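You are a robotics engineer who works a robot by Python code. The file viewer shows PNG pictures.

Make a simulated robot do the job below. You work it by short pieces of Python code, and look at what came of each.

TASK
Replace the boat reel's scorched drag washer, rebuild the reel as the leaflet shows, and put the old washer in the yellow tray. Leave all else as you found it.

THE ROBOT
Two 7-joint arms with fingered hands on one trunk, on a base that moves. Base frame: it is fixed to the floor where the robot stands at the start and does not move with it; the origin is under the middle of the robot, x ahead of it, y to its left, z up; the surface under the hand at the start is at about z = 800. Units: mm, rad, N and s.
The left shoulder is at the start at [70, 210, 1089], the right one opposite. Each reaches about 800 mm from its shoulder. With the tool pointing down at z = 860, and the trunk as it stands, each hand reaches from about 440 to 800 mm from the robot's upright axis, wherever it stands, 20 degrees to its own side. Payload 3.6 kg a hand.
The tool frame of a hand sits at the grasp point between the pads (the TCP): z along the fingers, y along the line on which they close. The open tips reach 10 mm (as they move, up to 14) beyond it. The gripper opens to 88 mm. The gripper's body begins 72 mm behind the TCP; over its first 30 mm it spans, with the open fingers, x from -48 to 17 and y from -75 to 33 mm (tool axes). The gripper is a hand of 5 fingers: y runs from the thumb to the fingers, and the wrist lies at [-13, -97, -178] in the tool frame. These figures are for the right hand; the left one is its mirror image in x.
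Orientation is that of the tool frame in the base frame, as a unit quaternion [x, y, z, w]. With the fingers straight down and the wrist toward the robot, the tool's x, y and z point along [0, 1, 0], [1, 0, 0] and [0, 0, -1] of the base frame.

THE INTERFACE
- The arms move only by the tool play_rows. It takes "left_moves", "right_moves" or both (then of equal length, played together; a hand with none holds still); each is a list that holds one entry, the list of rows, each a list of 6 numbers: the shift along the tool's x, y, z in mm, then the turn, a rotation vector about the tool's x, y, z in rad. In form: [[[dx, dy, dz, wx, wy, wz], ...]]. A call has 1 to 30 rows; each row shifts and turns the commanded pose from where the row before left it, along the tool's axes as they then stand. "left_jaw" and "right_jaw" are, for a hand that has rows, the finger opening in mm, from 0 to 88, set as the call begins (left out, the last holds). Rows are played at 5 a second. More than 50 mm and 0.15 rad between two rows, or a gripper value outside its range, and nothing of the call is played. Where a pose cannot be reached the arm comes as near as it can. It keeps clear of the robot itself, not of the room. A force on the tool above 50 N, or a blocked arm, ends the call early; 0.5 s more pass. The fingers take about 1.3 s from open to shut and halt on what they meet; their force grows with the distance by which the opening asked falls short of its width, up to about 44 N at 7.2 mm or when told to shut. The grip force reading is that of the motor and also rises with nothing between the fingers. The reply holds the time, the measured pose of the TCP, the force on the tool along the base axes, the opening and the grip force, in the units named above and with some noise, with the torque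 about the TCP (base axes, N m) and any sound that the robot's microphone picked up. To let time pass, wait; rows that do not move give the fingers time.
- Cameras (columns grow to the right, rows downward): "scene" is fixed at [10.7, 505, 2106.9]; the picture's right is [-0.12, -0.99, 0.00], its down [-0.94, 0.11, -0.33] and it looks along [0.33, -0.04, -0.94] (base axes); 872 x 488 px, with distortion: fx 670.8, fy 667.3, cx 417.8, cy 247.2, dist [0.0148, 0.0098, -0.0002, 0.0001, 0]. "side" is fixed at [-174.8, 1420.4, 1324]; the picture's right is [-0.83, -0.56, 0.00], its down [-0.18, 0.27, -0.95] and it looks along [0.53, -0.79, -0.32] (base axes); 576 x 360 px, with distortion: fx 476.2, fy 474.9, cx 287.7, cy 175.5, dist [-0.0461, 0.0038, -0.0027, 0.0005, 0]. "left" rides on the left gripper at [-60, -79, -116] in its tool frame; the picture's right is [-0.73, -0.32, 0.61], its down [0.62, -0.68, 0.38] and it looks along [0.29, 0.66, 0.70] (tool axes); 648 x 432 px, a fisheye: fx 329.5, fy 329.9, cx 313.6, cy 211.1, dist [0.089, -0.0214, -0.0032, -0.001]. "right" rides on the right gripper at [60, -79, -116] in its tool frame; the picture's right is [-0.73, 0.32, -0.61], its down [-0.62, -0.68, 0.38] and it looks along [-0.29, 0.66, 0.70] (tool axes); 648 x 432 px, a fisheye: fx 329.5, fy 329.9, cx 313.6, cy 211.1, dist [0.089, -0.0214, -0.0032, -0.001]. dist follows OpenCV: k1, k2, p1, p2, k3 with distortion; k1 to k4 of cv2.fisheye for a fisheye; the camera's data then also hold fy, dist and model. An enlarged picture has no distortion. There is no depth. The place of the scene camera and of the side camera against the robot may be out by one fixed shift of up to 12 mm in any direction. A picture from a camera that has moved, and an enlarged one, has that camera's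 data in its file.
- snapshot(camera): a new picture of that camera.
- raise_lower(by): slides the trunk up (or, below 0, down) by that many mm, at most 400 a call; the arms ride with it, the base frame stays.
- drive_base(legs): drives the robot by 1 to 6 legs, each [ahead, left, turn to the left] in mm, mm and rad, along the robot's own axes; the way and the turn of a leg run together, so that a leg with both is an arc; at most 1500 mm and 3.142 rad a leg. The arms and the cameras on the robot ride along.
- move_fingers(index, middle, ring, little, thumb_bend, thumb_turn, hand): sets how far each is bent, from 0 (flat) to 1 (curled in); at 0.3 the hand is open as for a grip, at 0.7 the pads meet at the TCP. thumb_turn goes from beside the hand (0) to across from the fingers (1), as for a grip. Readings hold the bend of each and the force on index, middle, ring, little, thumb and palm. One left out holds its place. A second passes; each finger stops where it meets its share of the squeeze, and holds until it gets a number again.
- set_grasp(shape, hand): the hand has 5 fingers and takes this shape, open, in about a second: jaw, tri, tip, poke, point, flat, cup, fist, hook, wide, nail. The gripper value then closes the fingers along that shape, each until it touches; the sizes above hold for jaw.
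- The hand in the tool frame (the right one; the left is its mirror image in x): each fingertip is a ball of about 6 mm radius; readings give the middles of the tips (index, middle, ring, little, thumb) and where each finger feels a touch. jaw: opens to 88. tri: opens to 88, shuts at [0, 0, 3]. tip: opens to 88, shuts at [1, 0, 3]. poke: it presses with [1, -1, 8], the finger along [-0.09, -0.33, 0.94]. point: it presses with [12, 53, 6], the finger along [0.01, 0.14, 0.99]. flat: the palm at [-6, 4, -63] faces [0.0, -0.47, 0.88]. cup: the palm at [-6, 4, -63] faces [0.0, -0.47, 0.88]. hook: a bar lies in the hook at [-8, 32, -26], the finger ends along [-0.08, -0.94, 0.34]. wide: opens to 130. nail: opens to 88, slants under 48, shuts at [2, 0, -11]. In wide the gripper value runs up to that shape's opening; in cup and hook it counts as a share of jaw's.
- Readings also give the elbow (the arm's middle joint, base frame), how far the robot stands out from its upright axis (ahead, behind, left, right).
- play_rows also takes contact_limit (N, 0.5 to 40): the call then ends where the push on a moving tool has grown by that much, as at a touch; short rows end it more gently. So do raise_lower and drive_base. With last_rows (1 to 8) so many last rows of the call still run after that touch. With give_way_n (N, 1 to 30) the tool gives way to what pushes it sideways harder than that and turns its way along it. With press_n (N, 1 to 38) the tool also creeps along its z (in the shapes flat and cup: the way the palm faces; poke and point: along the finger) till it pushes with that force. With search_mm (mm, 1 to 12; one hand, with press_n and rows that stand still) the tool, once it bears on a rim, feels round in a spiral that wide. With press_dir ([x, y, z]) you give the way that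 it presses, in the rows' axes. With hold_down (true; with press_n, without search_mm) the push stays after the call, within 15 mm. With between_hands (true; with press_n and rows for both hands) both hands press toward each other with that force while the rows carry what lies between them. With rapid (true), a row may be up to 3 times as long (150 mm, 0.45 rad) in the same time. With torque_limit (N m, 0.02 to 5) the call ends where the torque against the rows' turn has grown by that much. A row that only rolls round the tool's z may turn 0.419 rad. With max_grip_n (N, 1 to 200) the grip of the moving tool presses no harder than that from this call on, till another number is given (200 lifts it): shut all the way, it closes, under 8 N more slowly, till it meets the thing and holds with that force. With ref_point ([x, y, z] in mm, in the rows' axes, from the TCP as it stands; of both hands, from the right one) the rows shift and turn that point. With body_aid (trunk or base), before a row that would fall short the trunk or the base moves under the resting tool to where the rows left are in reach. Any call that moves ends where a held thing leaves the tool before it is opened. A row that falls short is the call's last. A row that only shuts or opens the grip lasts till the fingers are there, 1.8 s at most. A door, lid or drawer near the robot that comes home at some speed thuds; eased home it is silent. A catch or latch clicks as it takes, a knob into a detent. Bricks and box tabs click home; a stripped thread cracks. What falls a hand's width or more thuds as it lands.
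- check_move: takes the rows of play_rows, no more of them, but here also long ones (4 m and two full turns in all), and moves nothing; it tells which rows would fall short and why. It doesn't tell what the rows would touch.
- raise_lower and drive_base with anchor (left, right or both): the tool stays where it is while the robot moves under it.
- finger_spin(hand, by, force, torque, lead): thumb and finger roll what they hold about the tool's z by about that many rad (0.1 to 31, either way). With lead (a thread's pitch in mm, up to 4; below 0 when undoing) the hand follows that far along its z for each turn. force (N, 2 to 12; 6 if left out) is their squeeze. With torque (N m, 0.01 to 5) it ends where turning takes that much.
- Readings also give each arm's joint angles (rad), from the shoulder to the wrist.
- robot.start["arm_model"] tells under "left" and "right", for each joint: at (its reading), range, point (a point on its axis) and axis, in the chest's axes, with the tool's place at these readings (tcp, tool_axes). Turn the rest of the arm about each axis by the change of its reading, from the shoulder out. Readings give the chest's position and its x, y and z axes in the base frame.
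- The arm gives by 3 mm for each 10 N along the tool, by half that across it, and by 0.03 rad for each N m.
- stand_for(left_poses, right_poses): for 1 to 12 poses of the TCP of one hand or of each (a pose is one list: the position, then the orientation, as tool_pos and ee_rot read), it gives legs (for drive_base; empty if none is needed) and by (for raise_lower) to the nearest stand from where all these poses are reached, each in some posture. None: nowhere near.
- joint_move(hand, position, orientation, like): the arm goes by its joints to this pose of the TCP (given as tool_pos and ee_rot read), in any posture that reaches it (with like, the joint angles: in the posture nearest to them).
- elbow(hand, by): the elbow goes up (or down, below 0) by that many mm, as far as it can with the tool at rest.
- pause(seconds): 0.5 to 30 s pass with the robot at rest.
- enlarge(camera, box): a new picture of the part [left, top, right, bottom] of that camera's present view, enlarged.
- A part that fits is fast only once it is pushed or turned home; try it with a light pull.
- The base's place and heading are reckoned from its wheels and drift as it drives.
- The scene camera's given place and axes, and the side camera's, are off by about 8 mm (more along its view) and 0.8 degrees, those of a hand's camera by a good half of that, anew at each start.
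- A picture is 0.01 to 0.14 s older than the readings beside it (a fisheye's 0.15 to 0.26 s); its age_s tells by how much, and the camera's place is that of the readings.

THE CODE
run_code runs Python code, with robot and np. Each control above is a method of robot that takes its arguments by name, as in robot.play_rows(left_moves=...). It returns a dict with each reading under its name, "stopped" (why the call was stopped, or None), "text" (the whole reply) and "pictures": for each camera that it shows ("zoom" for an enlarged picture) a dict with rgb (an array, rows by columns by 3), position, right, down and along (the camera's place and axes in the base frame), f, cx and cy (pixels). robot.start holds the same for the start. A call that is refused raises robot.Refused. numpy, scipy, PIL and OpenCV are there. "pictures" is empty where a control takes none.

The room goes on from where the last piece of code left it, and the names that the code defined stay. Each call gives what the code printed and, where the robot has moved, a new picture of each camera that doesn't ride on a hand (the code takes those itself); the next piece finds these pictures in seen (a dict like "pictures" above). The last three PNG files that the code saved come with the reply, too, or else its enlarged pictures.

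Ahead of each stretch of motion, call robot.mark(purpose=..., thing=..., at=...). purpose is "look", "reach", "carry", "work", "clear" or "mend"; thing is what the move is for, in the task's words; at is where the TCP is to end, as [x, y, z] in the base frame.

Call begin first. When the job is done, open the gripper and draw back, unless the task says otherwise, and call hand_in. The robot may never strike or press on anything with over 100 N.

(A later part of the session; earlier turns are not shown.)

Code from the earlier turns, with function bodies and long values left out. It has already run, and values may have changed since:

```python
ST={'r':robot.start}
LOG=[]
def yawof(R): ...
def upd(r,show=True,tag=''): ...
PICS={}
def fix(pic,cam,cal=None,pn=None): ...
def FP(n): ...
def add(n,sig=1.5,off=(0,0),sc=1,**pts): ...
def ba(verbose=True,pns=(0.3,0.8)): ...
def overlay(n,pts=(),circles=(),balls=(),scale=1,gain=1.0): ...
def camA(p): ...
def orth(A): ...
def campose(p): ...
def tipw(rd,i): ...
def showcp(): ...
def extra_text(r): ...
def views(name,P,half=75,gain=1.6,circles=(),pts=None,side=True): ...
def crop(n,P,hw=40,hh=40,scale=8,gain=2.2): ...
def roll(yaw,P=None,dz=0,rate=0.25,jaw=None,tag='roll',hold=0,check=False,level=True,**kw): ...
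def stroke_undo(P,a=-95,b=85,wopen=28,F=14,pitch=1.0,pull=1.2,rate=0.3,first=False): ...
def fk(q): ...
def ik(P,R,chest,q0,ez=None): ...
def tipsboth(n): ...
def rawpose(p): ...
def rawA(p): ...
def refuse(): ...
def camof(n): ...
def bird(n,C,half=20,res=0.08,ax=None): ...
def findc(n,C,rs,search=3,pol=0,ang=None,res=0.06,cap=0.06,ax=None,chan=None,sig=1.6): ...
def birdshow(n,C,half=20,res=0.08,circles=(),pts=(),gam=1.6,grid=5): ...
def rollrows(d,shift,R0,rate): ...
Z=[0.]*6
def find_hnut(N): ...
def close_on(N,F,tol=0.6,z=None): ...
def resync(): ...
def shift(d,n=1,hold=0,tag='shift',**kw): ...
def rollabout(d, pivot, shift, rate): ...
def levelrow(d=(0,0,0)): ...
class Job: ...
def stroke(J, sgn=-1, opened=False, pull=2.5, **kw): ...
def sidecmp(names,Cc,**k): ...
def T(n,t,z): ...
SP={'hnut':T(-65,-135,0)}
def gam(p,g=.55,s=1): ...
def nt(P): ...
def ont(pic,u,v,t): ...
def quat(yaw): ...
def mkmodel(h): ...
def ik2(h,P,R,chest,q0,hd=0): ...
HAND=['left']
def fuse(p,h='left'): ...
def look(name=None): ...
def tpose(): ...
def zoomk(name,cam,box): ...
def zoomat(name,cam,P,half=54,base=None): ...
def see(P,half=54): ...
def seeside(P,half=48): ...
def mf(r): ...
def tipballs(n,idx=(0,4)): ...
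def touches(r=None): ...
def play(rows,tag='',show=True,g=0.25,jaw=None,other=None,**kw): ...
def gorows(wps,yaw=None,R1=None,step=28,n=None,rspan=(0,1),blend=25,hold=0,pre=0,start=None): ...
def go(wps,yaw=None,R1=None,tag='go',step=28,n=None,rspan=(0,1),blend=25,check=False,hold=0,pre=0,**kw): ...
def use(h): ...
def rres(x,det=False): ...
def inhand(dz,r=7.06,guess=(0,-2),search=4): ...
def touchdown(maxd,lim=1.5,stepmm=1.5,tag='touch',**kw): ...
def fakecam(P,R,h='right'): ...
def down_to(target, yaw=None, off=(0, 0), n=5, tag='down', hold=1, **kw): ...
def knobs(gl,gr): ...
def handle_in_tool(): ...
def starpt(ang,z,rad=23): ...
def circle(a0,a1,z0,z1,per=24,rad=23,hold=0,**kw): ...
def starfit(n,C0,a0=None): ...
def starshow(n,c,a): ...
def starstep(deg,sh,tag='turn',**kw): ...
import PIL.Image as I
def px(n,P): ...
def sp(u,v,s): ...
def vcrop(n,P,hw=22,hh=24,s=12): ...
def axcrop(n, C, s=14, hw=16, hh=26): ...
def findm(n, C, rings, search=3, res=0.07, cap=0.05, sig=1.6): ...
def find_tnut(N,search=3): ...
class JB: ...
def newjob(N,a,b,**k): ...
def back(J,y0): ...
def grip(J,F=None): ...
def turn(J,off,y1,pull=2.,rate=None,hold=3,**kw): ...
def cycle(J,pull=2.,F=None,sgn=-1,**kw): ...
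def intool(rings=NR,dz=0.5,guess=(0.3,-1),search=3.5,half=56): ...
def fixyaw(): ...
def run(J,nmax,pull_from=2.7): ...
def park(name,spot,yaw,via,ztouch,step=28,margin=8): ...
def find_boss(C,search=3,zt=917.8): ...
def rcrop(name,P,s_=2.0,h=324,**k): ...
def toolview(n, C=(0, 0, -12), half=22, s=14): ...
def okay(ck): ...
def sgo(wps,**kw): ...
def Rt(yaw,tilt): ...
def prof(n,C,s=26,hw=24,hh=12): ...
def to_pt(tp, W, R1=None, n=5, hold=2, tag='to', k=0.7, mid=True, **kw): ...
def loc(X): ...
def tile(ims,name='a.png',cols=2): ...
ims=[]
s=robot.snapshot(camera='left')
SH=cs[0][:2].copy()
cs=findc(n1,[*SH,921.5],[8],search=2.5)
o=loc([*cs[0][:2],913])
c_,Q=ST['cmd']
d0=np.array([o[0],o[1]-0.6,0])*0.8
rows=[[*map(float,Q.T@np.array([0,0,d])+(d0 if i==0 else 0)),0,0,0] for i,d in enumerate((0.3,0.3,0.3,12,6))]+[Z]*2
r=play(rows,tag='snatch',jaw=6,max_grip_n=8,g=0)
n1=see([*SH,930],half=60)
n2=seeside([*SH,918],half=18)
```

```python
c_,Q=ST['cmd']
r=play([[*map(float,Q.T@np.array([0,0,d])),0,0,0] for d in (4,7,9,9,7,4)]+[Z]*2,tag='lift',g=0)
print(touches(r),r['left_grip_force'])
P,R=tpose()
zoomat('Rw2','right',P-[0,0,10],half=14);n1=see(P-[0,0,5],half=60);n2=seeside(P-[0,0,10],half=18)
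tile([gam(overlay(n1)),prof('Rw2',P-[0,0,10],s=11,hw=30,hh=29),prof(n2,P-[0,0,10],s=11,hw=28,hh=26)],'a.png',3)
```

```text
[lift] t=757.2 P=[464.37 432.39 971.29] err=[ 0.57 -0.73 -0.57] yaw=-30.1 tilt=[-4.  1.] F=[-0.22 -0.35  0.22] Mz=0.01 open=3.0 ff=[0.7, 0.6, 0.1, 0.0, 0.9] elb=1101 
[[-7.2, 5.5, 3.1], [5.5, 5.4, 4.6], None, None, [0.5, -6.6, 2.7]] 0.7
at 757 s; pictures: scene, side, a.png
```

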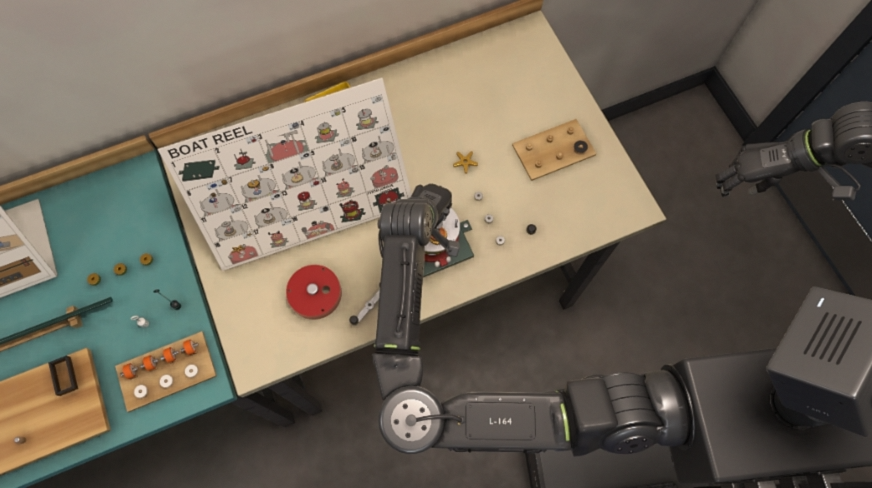

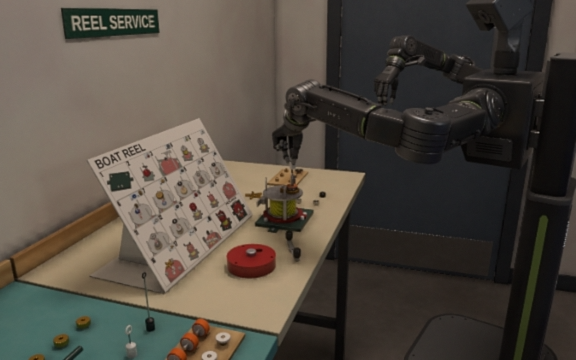

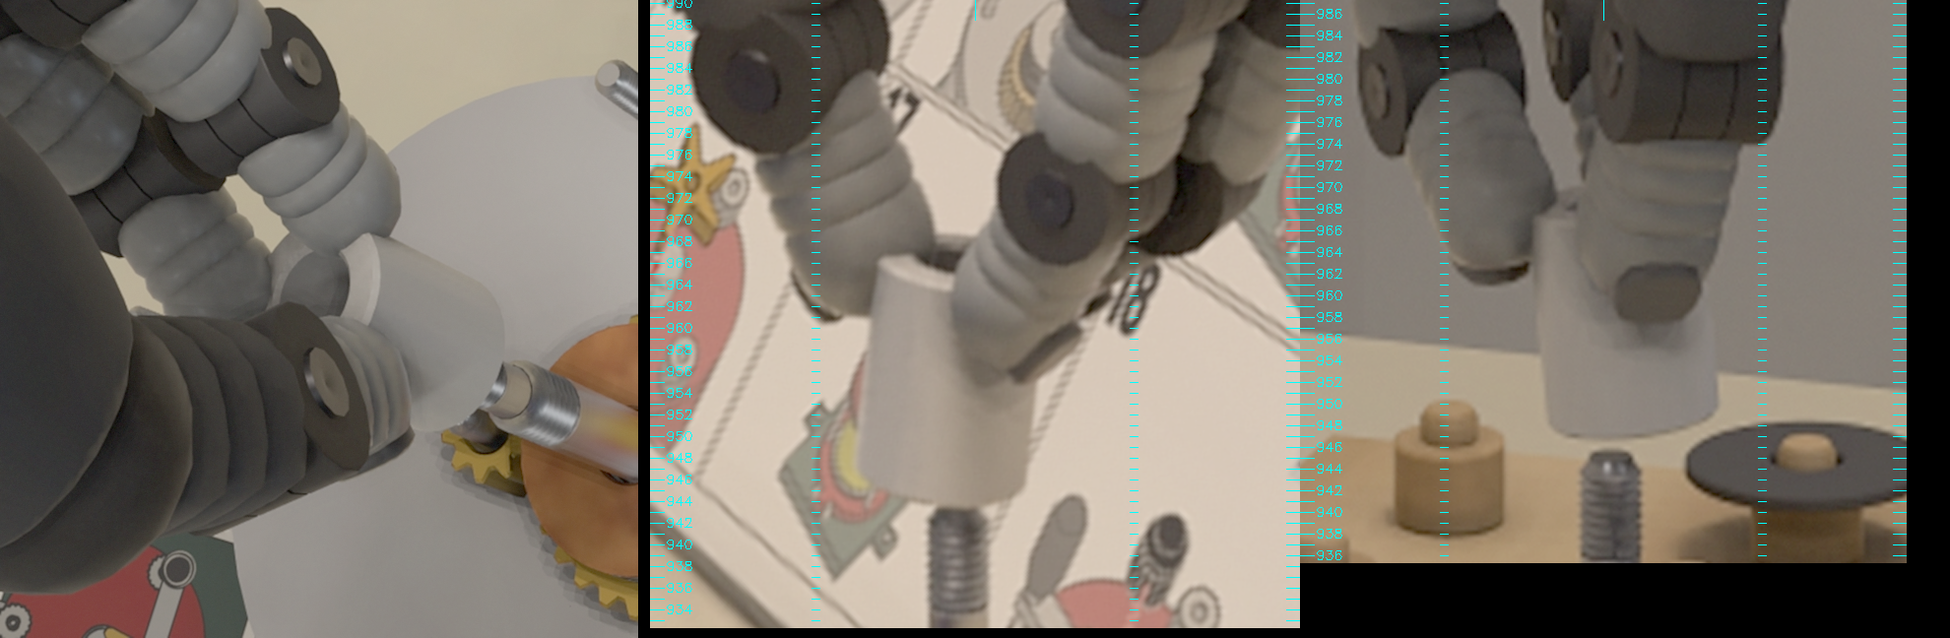

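```python
r=upd(robot.pause(seconds=1.0),show=False);print(r['left_finger forces'],touches(r),r['left_opening'],r['left_fingertips'])
zoomat('Rw5','right',P-[0,0,10],half=14);n3=see(P-[0,0,5],half=60)
tile([prof('Rw2',P-[0,0,10],s=16,hw=20,hh=20),prof('Rw5',P-[0,0,10],s=16,hw=20,hh=20),toolview(n1,C=(0,0,8),half=20,s=16),toolview(n3,C=(0,0,8),half=20,s=16)],'a.png',2)
```

```text
[0.8, 0.6, 0.1, 0.0, 0.9, 0.0] [[-7.7, 6.3, 2.4], [4.6, 4.5, 3.3], None, None, [0.2, -6.6, 2.2]] 3.0 [[-7.7, 7.1, 4.0], [8.6, 7.2, 4.0], [20.3, -4.8, -47.6], [29.9, -7.5, -52.7], [0.1, -8.6, 2.8]]
at 758 s; pictures: scene, side, a.png
```

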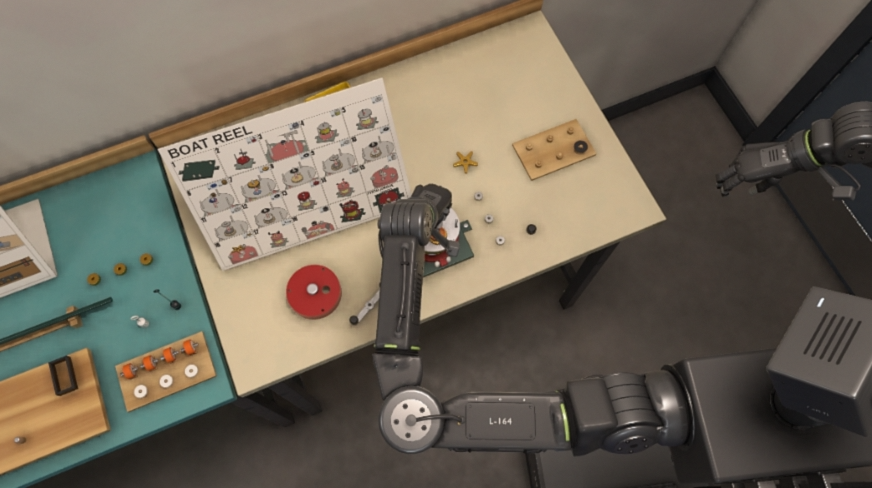

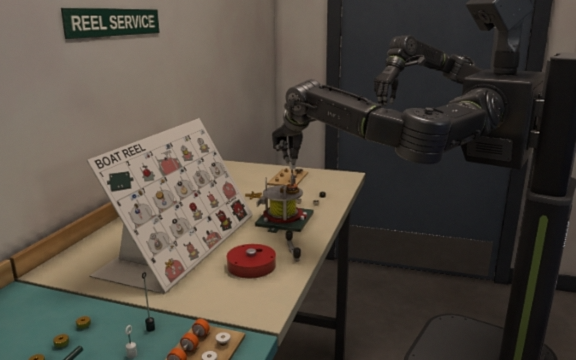

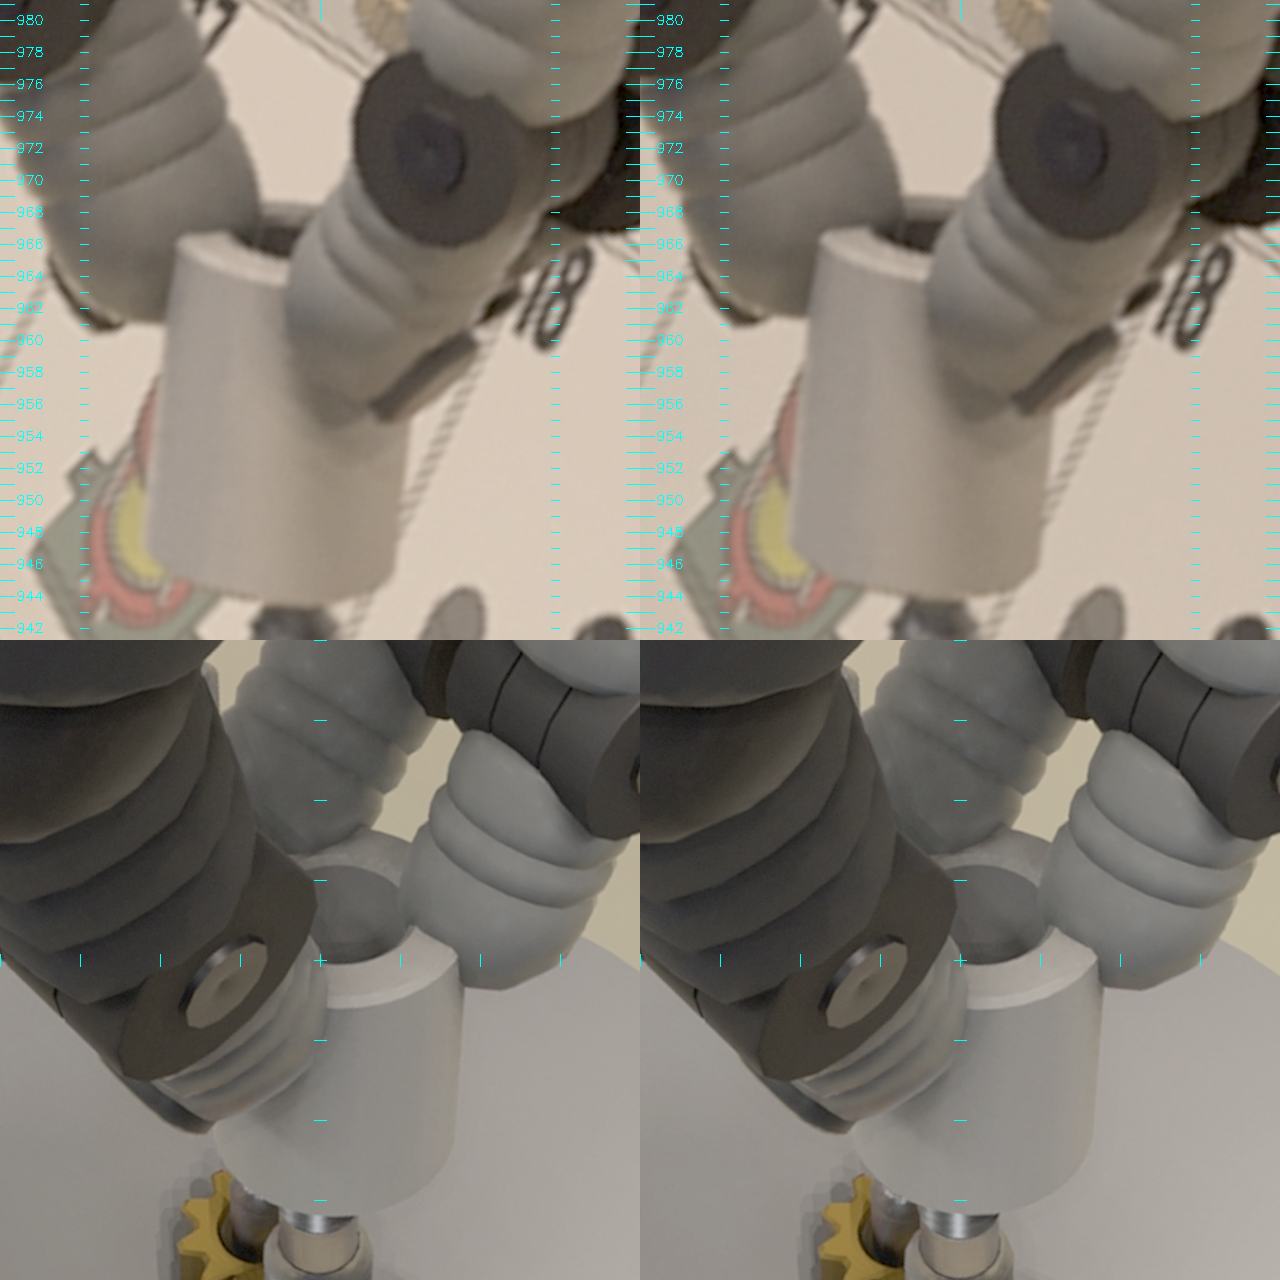

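```python
spot=T(0,-192,0);P=tpose()[0]
robot.mark(purpose='carry',thing='spacer sleeve',at=[*map(float,spot[:2]),825.])
wps=[P+[0,0,10],T(-15,-90,980),[*spot[:2],890],[*spot[:2],833]]
r=sgo(wps,yaw=10,step=22,rspan=(.15,.9),tag='carry',blend=20)
if not r['stopped']:
    r=shift([0,0,824.3-tpose()[0][2]],n=5,hold=1,tag='touch',contact_limit=1.5)
P,R=tpose();n1=see(P-[0,0,8],half=60);zoomat('Rw5','right',P-[0,0,10],half=14)
print(touches(r))
tile([gam(FP(n1)['rgb']),prof('Rw5',P-[0,0,8],s=16,hw=20,hh=20)],'a.png',2)
```

```text
[carry] t=762.2 P=[540.82 257.01 833.25] err=[ 0.55 -0.35  0.25] yaw=9.7 tilt=[0. 4.] F=[-0.1  0.6  0.7] Mz=-0.01 open=3.0 ff=[0.7, 0.5, 0.0, 0.1, 0.9] elb=1185 
[touch] t=764.0 P=[540.5  257.28 823.39] err=[ 0.08  0.01 -0.72] yaw=9.7 tilt=[-0.  3.] F=[-0.3  0.4  1.5] Mz=-0.01 open=3.0 ff=[0.8, 0.5, 0.0, 0.0, 1.1] elb=1180 
[[-6.8, 5.7, 2.9], [5.7, 5.5, 3.9], None, None, [-0.5, -6.5, 2.8]]
at 764 s; pictures: scene, side, a.png
```

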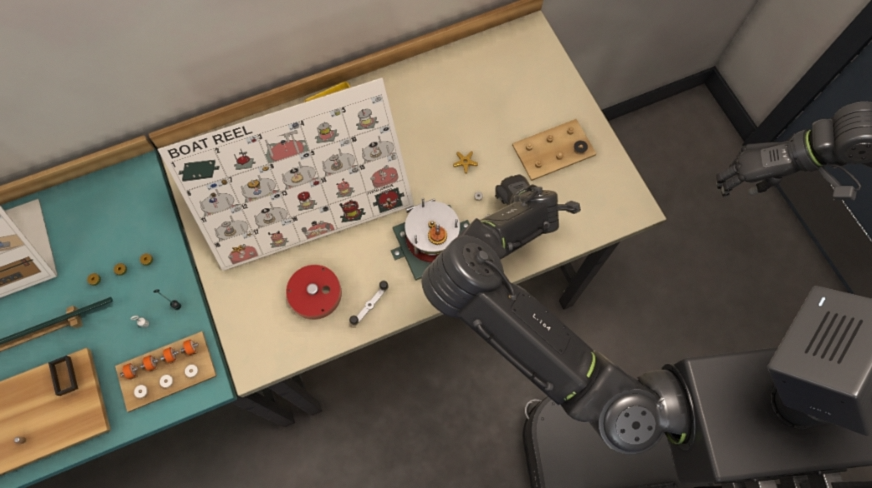

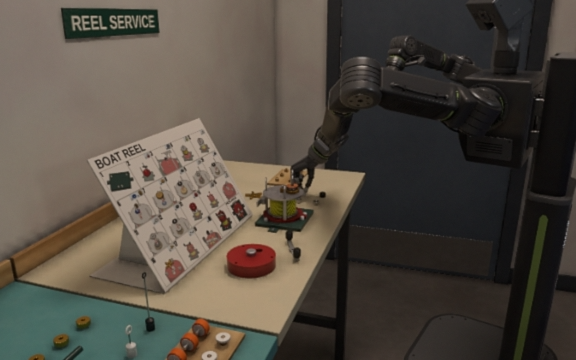

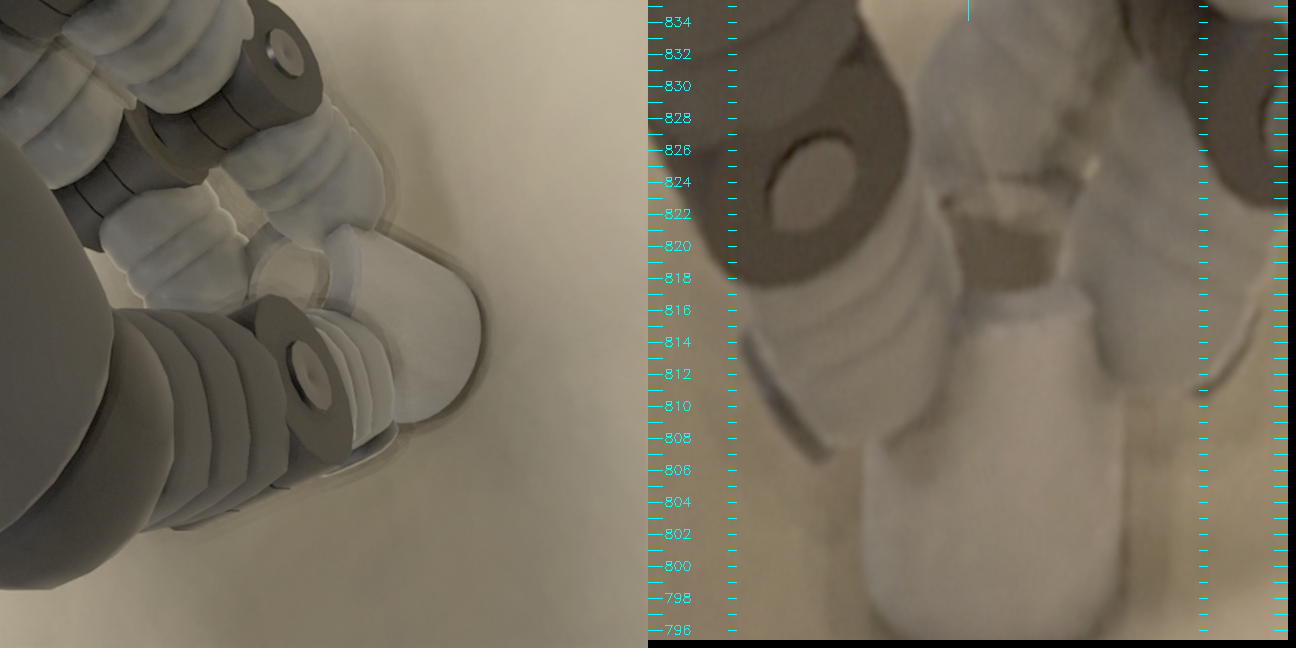

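```python
use('left');P,R=tpose();print(P,np.degrees(yawof(R)));r=ST['r'];print(r['text'])
n1=see([540.5,257.3,815],half=80)
zoomat('Sa1','scene',[560,300,820],half=150)
zoomat('Ra1','right',[464.4,433.2,900],half=54)
tile([gam(FP(n1)),gam(FP('Sa1')),prof('Ra1',[464.4,433.2,898],s=20)],'a.png',cols=2)
```

```text
[540.5  257.28 823.39] 9.668308961570931
time_s: 764.0
left_tool_pos: [540.6, 257.7, 821.4]
left_ee_rot: [0.645, 0.764, 0.001, -0.001]
left_contact_force: [-0.3, 0.4, 1.5]
left_moment: [0.02, 0.0, -0.01]
left_opening: 3.0
left_grip_force: 0.7
left_shape: tri
left_bend: [0.68, 0.69, 0.96, 0.97, 0.68, 1.0]
left_finger forces: [0.8, 0.5, 0.0, 0.0, 1.1, 0.0]
left_fingertips: [[-7.7, 7.1, 4.0], [7.8, 7.3, 3.3], [20.3, -4.8, -47.6], [29.9, -7.5, -52.7], [0.1, -8.6, 2.8]]
left_touch: [[-6.8, 5.7, 2.9], [5.7, 5.5, 3.9], -, -, [-0.5, -6.5, 2.8]]
left_joint angles: [-1.103, 2.33, 0.614, 1.943, 0.822, -0.791, 1.698]
left_elbow: [279.6, 422.0, 1180.3]
right_tool_pos: [421.2, -80.9, 1051.1]
right_ee_rot: [0.088, 0.996, 0.001, 0.0]
right_contact_force: [0.6, 0.1, 1.0]
right_moment: [0.03, -0.01, 0.05]
right_opening: 31.0
right_grip_force: 0.0
right_shape: tri
right_bend: [0.56, 0.55, 0.95, 0.96, 0.56, 1.0]
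right_finger forces: [0.0, 0.1, 0.0, 0.0, 0.0, 0.0]
right_fingertips: [[7.6, 21.9, 2.7], [-7.5, 22.9, 2.9], [-21.3, -6.4, -46.7], [-29.7, -6.2, -51.8], [-0.2, -23.2, 3.2]]
right_joint angles: [1.71, 0.871, -1.3, 2.019, 1.948, -1.23, -0.197]
right_elbow: [285.8, -425.0, 1137.7]
left joints allow a turn about the tool's z of: [1.745, -0.698]
trunk travel left (down, up): [-634.0, 306.0]
robot x, y, heading: [0.0, -0.6, 0.0]
stands out: [581.0, 267.0, 500.0, 495.0]
chest position: [2.2, 0.3, 1099.6]
chest axes: [[1.0, 0.0, -0.0027], [0.0, 1.0, -0.0001], [0.0027, 0.0001, 1.0]]
at 764 s; pictures: a.png
```

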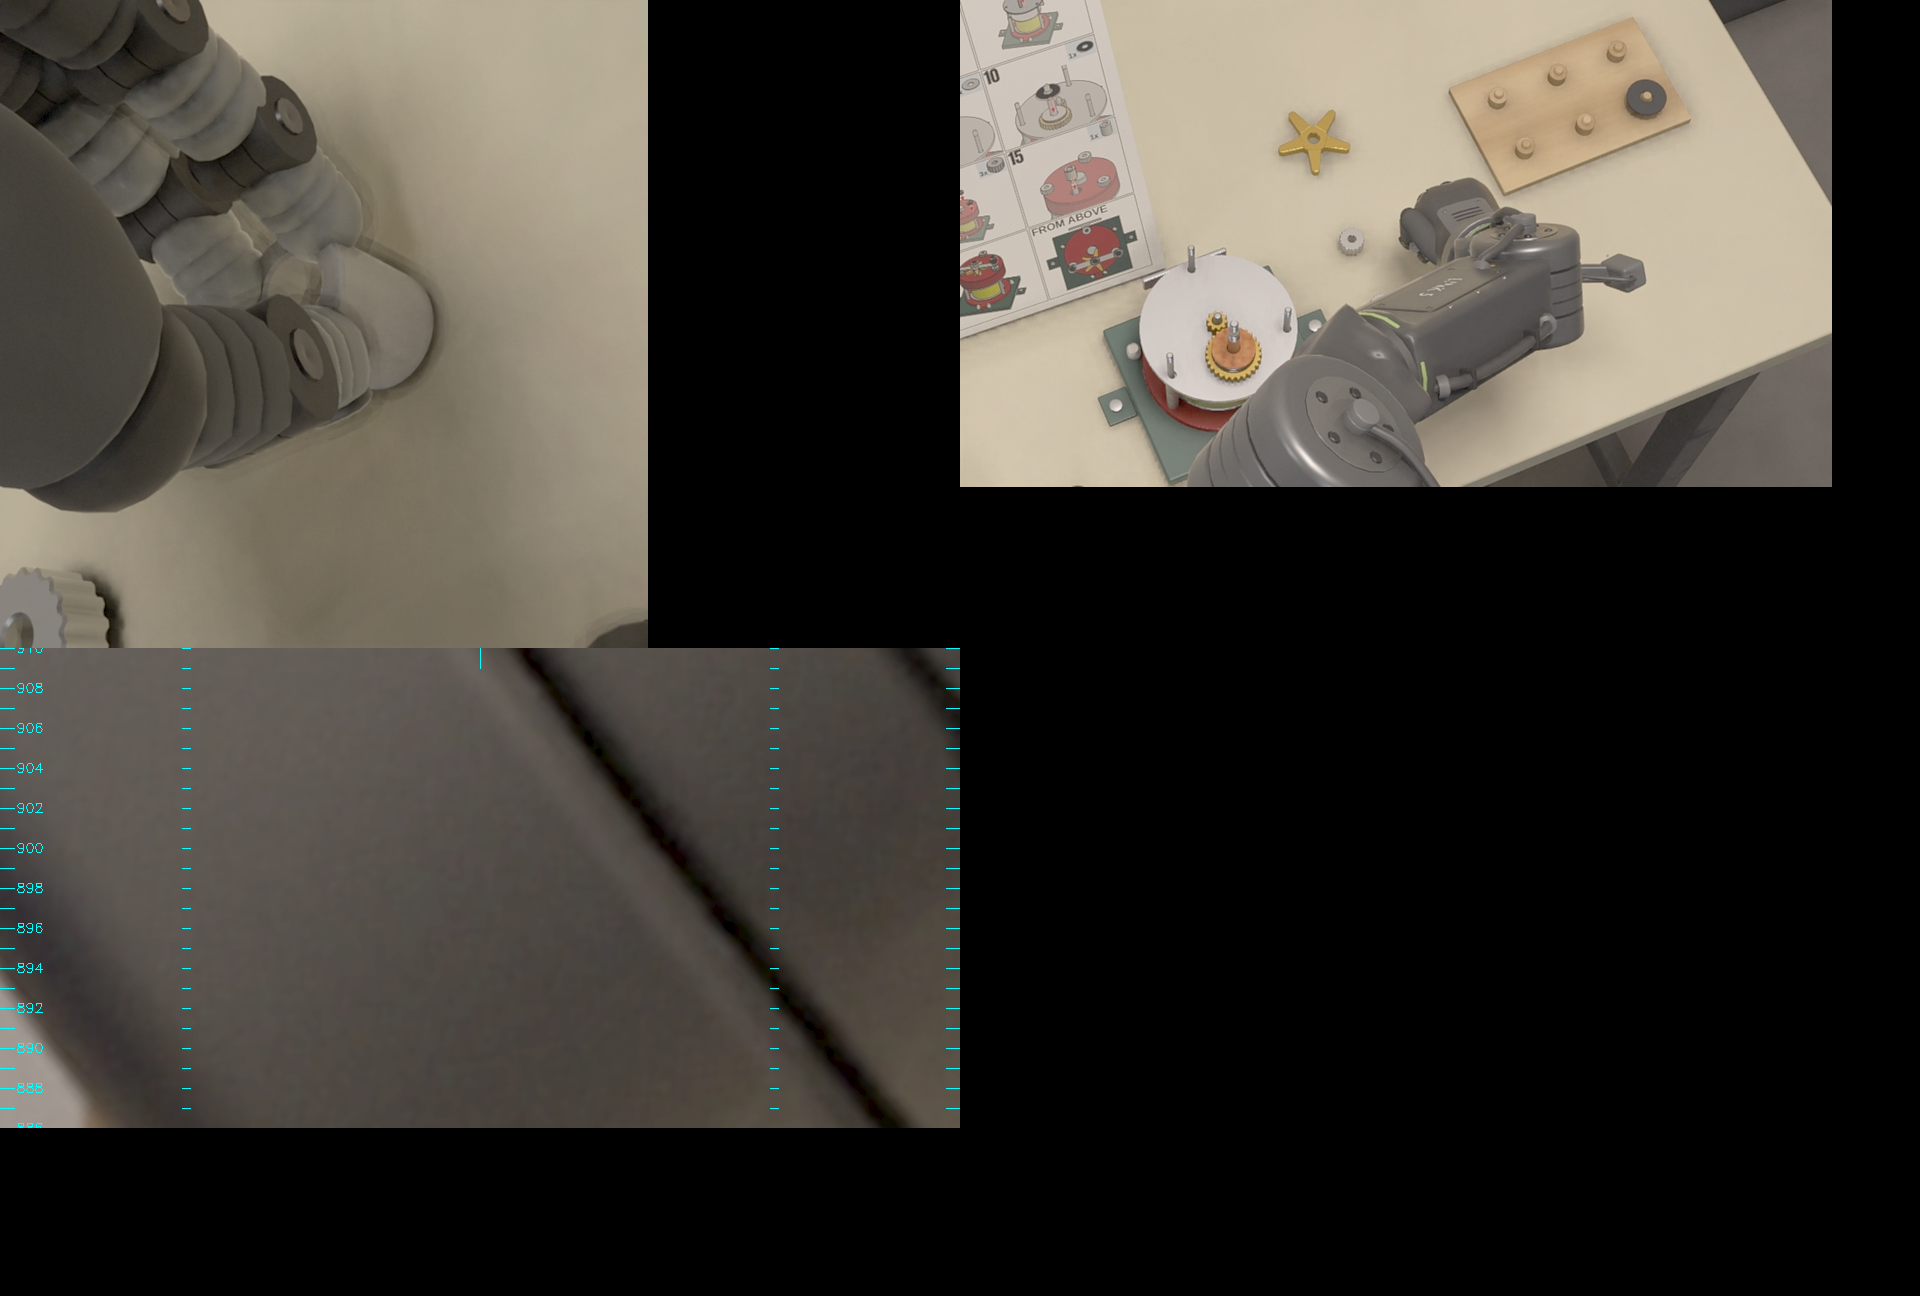

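```python
P,R=tpose();SP['sleeve']=P.copy();SP['sleeve_yaw']=9.7
robot.mark(purpose='clear',thing='spacer sleeve',at=[540.,262.,885.])
r=play([Z,Z],jaw=22,max_grip_n=20,tag='open')
n=see([540.5,257.3,820],half=60)
r=sgo([[540.5,257.3,850],[535,275,900]],tag='lift',step=20,blend=15,hold=1)
n2=see([540.5,257.3,820],half=54)
print(findm(n2,[540.5,257.3,822],[(4.7,1,0),(7.8,1,0)],search=3))
tile([gam(FP(n)),gam(FP(n2))],'a.png',cols=2)
```

```text
[open] t=765.6 P=[540.58 257.34 823.67] err=[0.08 0.06 0.28] yaw=9.7 tilt=[1. 4.] F=[-0.25 -0.21 -0.01] Mz=0.01 open=20.1 ff=[0.0, 0.1, 0.0, 0.0, 0.1] elb=1177 
[lift] t=767.6 P=[535.81 275.15 899.82] err=[ 0.81  0.15 -0.18] yaw=9.7 tilt=[0. 4.] F=[-0.3  0.8  0.1] Mz=-0.01 open=20.1 ff=[0.0, 0.0, 0.0, 0.0, 0.0] elb=1220 
(array([541.87, 257.09, 822.  ]), 0.61)
at 768 s; pictures: scene, side, a.png
```

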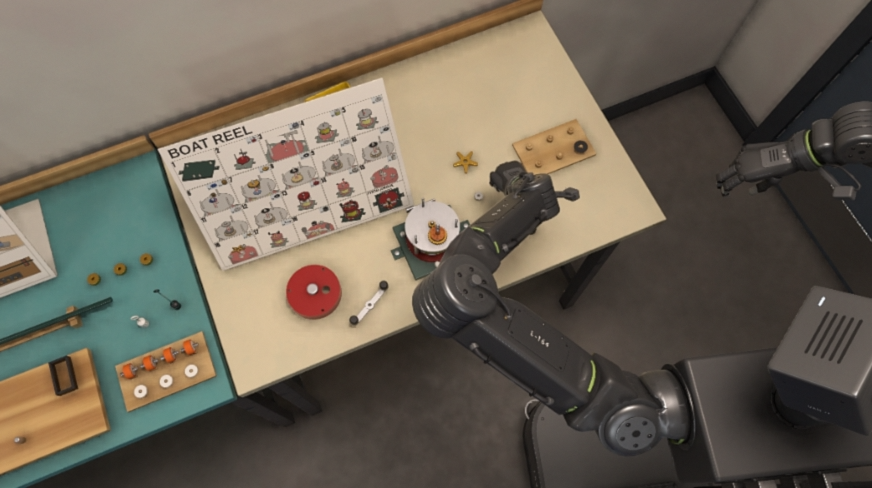

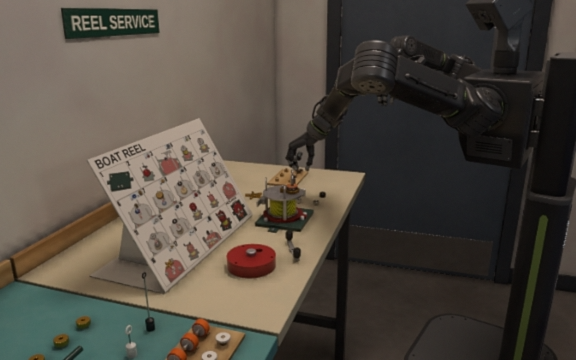

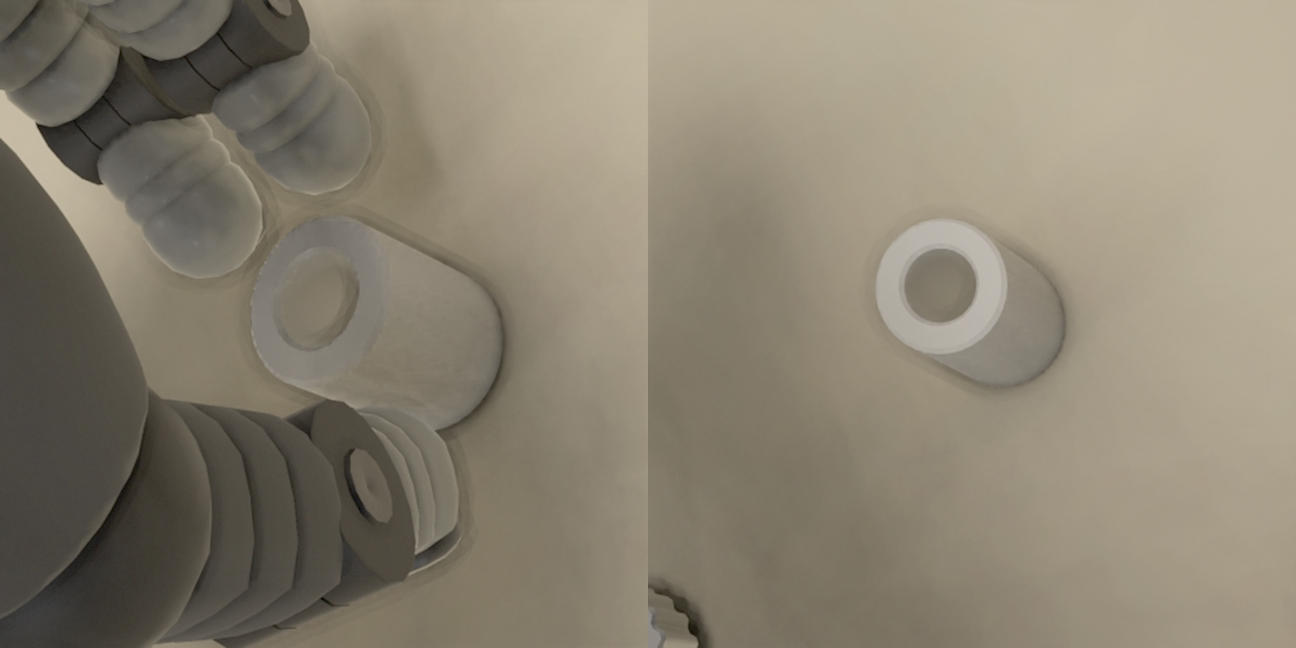

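```python
SP['sleeve']=np.array([541.6,257.2,822.])
robot.mark(purpose='reach',thing='scorched drag washer',at=[464.4,433.2,897.])
upd(robot.set_grasp(shape='nail',hand='left'),show=False);resync()
R1=Rt(-15,8)
tp=np.array([-1.5,0,-4.])
tg=np.array([464.4,433.2,962.])-R1@tp
r=sgo([[520,310,965],[480,400,972],tg],R1=R1,step=28,tag='over',hold=2,jaw=38,max_grip_n=7)
print(r['left_fingertips'])
n=see([464.4,433.2,901.6],half=70)
zoomat('Ra2','right',[464.4,433.2,900],half=54)
zoomat('Ra3','right',[464.4,433.2,962],half=54)
print(findm(n,[464.4,433.2,901.6],[(15,1,0),(4.6,.5,0)],search=4))
tile([gam(FP(n)),gam(FP('Ra3')),prof('Ra2',[464.4,433.2,898],s=20),prof('Ra3',[464.4,433.2,964],s=16,hw=30,hh=15)],'a.png',cols=2)
```

```text
[over] t=772.3 P=[463.64 433.54 955.98] err=[-1.   -0.56 -1.85] yaw=-14.9 tilt=[ -28. -135.] F=[ 0.01 -0.11  0.34] Mz=0.03 open=38.6 ff=[0.0, 0.1, 0.0, 0.1, 0.1] elb=1071 
[[-0.8, 24.4, -10.7], [8.1, -2.9, -39.4], [20.6, -4.8, -47.0], [30.3, -6.8, -51.9], [0.2, -26.1, -11.8]]
(array([464.36, 432.15, 901.6 ]), 0.75)
at 772 s; pictures: scene, side, a.png
```

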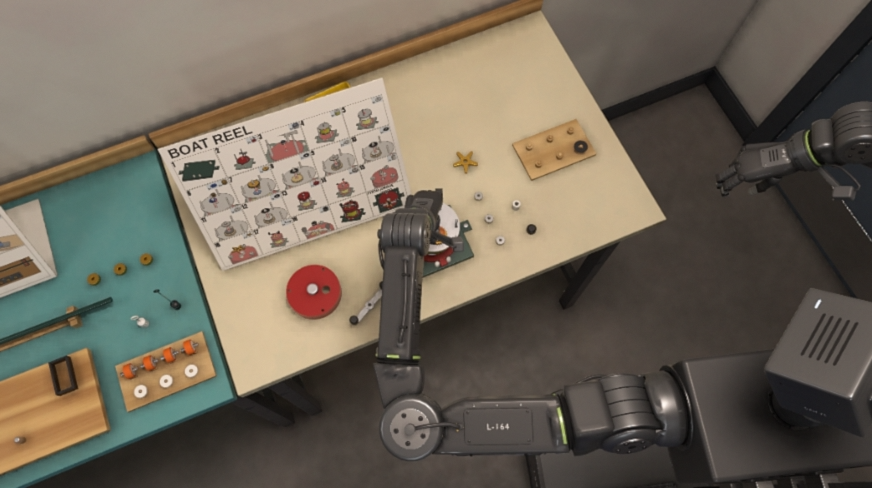

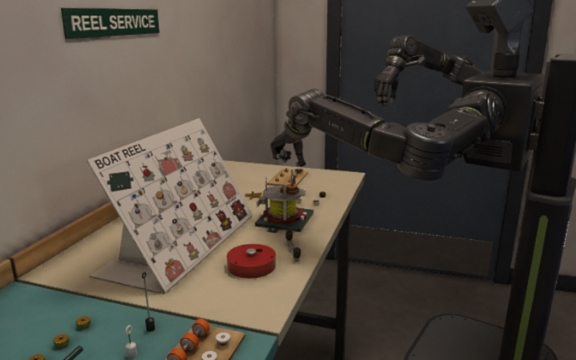

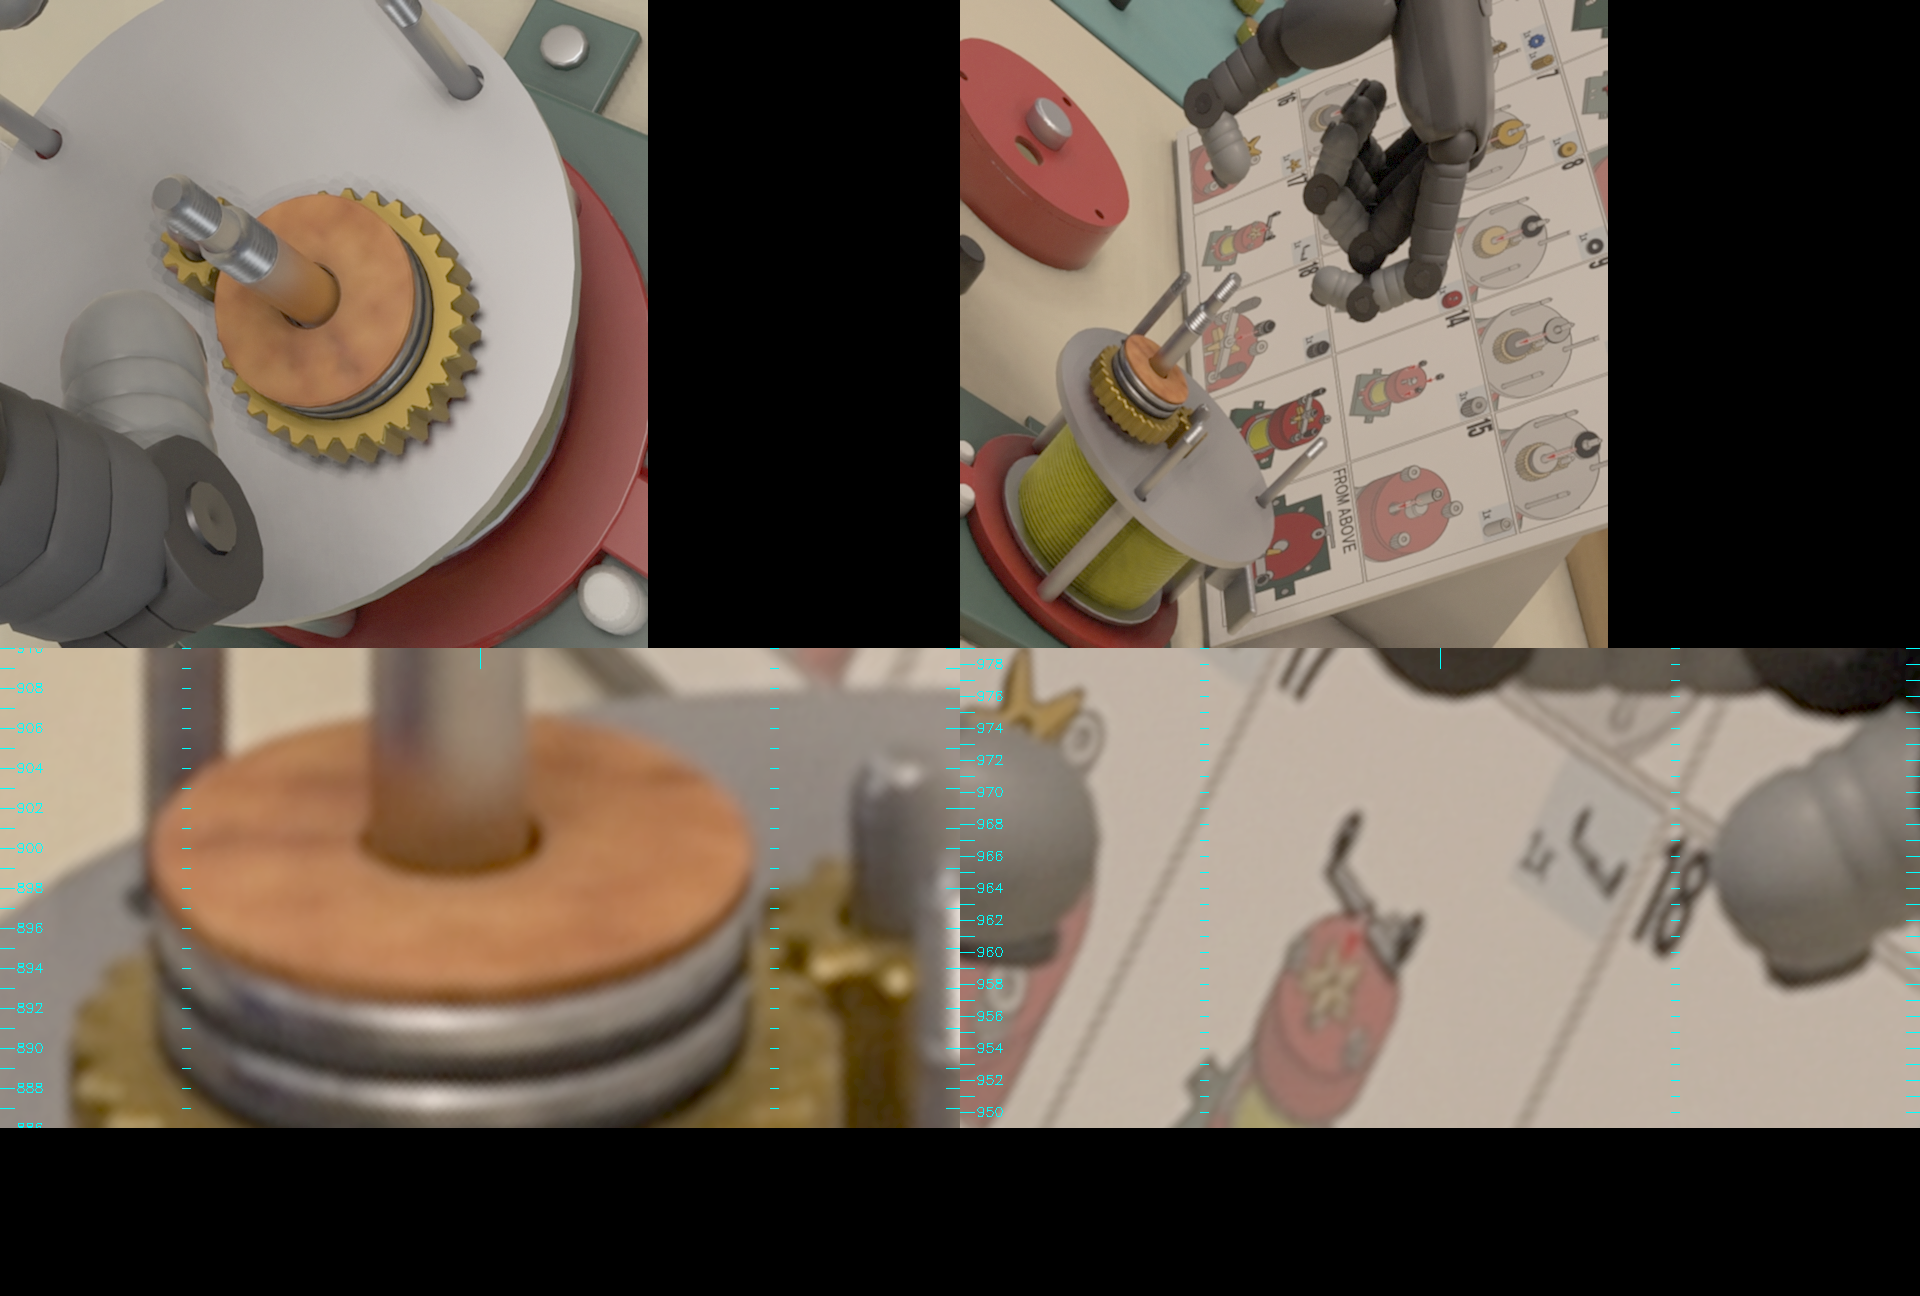

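```python
for tag,r in LOG:
    if r.get('left_shape')=='nail':
        ft=r['left_fingertips'];print(tag,r['time_s'],'open',r['left_opening'],'idx',ft[0],'th',ft[4],'ff',r['left_finger forces'][0],r['left_finger forces'][4],'touch',r['left_touch'][0],r['left_touch'][4],'P',np.round(r.get('P',np.zeros(3)),1),'Fz',r['left_contact_force'][2])
```

```text
Traceback (most recent call last):
  File "code175", line 3, in <module>
    ft=r['left_fingertips'];print(tag,r['time_s'],'open',r['left_opening'],'idx',ft[0],'th',ft[4],'ff',r['left_finger forces'][0],r['left_finger forces'][4],'touch',r['left_touch'][0],r['left_touch'][4],'P',np.round(r.get('P',np.zeros(3)),1),'Fz',r['left_contact_force'][2])
                                                                                                                                                                     ~^^^^^^^^^^^^^^
KeyError: 'left_touch'
at 772 s; pictures: none, as the robot has not moved
```

```python
for tag,r in LOG:
    if r.get('left_shape')=='nail':
        ft=r['left_fingertips'];t=r.get('left_touch') or [None]*5
        print(tag,r['time_s'],'open',r['left_opening'],'idx',ft[0],'th',ft[4],'ff',r['left_finger forces'][0],r['left_finger forces'][4],'touch',t[0],t[4],'P',np.round(r.get('P',np.zeros(3)),1),'Fz',r['left_contact_force'][2],'bend',r['left_bend'][0],r['left_bend'][4])
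```

```text
703.5 open 87.4 idx [-0.5, 48.8, 1.7] th [0.3, -49.3, 1.7] ff 0.0 0.0 touch None None P [0. 0. 0.] Fz 0.2 bend 0.3 0.33
down 706.7 open 32.6 idx [-1.6, 21.8, -10.4] th [-0.8, -22.7, -11.3] ff 0.0 0.1 touch None None P [487.1 441.3 926. ] Fz -0.5 bend 0.65 0.45
down 708.2 open 32.6 idx [-1.6, 21.8, -10.4] th [-0.8, -22.7, -11.3] ff 0.0 0.0 touch None None P [490.8 441.1 909.4] Fz -0.7 bend 0.65 0.45
press 709.4 open 32.7 idx [-1.6, 21.8, -10.4] th [-0.8, -22.7, -11.3] ff 1.2 0.0 touch [-4.5, 18.5, -4.9] None P [490.3 442.1 904.6] Fz 1.3 bend 0.65 0.45
close 711.3 open 17.5 idx [-2.0, 14.3, -10.8] th [-1.7, -17.0, -12.8] ff 8.1 6.5 touch [-2.5, 9.0, -8.2] [-1.3, -11.8, -10.0] P [490.4 442.1 904.2] Fz 1.6 bend 0.72 0.5
lift 713.2 open 16.7 idx [-2.7, 14.1, -10.2] th [-1.5, -16.3, -10.8] ff 5.9 5.7 touch [-0.4, 9.8, -9.2] [-0.6, -12.0, -9.7] P [490.  442.3 909.7] Fz -2.4 bend 0.72 0.5
lift 716.1 open 16.7 idx [-2.2, 13.4, -9.6] th [-1.5, -16.3, -10.8] ff 6.4 6.2 touch [-0.9, 10.3, -9.2] [-1.1, -12.4, -9.4] P [491.4 441.7 979.6] Fz -0.7 bend 0.72 0.5
carry 719.9 open 16.7 idx [-2.4, 12.4, -11.1] th [-1.5, -16.3, -10.8] ff 6.9 6.9 touch [-0.9, 10.0, -9.3] [-0.8, -11.7, -9.2] P [421.6 633.9 938.9] Fz -2.0 bend 0.72 0.5
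carry 723.1 open 16.9 idx [-2.4, 12.4, -11.1] th [-1.5, -16.3, -10.8] ff 6.5 6.4 touch [-1.1, 9.5, -8.6] [-1.8, -12.3, -11.4] P [401.4 693.7 832.6] Fz -0.7 bend 0.72 0.5
touch 725.0 open 17.1 idx [-2.4, 12.4, -11.1] th [-1.5, -16.3, -10.8] ff 7.1 7.2 touch [-0.5, 8.4, -8.5] [-1.8, -12.2, -10.4] P [400.8 693.  825.5] Fz -2.9 bend 0.72 0.5
settle 725.6 open 17.1 idx [-2.4, 12.4, -11.1] th [-1.5, -16.3, -10.8] ff 7.3 7.1 touch [-1.0, 9.6, -8.8] [-0.9, -11.8, -10.3] P [400.7 692.8 825.9] Fz 0.4 bend 0.72 0.5
open 727.4 open 32.4 idx [-1.3, 21.3, -11.1] th [-1.1, -22.2, -10.7] ff 1.5 0.2 touch [-4.2, 19.5, -5.7] None P [400.6 692.8 825.6] Fz 1.5 bend 0.66 0.44
toSleeve 732.3 open 32.9 idx [-0.4, 22.7, -9.8] th [-0.8, -23.4, -12.5] ff 0.0 0.0 touch None None P [464.4 436.1 939.3] Fz -1.0 bend 0.63 0.45
to 734.1 open 24.1 idx [-2.8, 17.7, -12.3] th [-2.5, -19.3, -11.0] ff 0.1 0.0 touch None None P [464.6 436.1 905.8] Fz 0.1 bend 0.7 0.5
lower 734.7 open 24.1 idx [-2.8, 17.7, -12.3] th [-2.5, -19.3, -11.0] ff 0.0 0.1 touch None None P [463.8 434.6 904.6] Fz 0.1 bend 0.7 0.5
close 736.5 open 6.4 idx [-3.9, 7.7, -10.2] th [-2.5, -14.7, -11.0] ff 0.1 0.0 touch None None P [464.7 435.6 904.8] Fz 4.2 bend 0.75 0.5
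open 740.0 open 25.8 idx [-1.8, 18.5, -9.9] th [-1.0, -20.4, -12.4] ff 0.0 0.1 touch None None P [463.9 434.7 903.8] Fz -0.1 bend 0.69 0.5
up 741.7 open 25.8 idx [-1.8, 18.5, -9.9] th [-1.0, -20.4, -12.4] ff 0.0 0.0 touch None None P [462.7 435.1 950.5] Fz -0.1 bend 0.69 0.5
 768.5 open 76.1 idx [-1.3, 49.8, 2.0] th [-0.3, -50.1, 0.5] ff 0.0 0.1 touch None None P [0. 0. 0.] Fz -0.3 bend 0.31 0.35
over 772.3 open 38.6 idx [-0.8, 24.4, -10.7] th [0.2, -26.1, -11.8] ff 0.0 0.1 touch None None P [463.6 433.5 956. ] Fz 0.1 bend 0.6 0.4
at 772 s; pictures: none, as the robot has not moved
```

```python
def tips():
    P,R=tpose();ft=ST['r'][HAND[0]+'_fingertips'];return P+R@np.array(ft[0]),P+R@np.array(ft[4])
WC=np.array([464.1,432.2,901.6])
R4=Rt(-15,4.5)
r=to_pt([-2.3,-0.8,-11.5],[WC[0],WC[1],913.0],R1=R4,n=7,hold=2,jaw=28,contact_limit=2.0,tag='down')
a,b=tips();print(r['left_fingertips'],a,b,(a+b)/2)
n=see(WC,half=70)
zoomat('Ra4','right',WC,half=54)
print(findm(n,WC,[(15,1,0),(4.6,.5,0)],search=3))
tile([gam(FP(n)),gam(FP('Ra4')),prof('Ra4',[*WC[:2],903],s=32,hw=30,hh=13)],'a.png',cols=2)
I.fromarray(prof('Ra4',[*WC[:2],903],s=32,hw=30,hh=13)).save('b.png')
tile([gam(FP(n)),gam(FP('Ra4'))],'a.png',cols=2)
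```

```text
[down] t=775.1 P=[464.54 434.27 902.33] err=[-1.22  0.64  0.01] yaw=-14.9 tilt=[-23. -81.] F=[0.44 0.01 0.13] Mz=0.0 open=28.5 ff=[0.0, 0.1, 0.1, 0.0, 0.0] elb=1056 
[[-0.2, 19.8, -11.1], [8.1, -2.9, -39.4], [20.9, -6.3, -45.4], [30.3, -6.8, -51.9], [-0.8, -20.6, -12.8]] [483.88 429.87 913.38] [444.72 439.83 915.19] [464.3  434.85 914.28]
(array([464.1 , 433.74, 901.6 ]), 0.7)
at 775 s; pictures: scene, side, b.png, a.png
```

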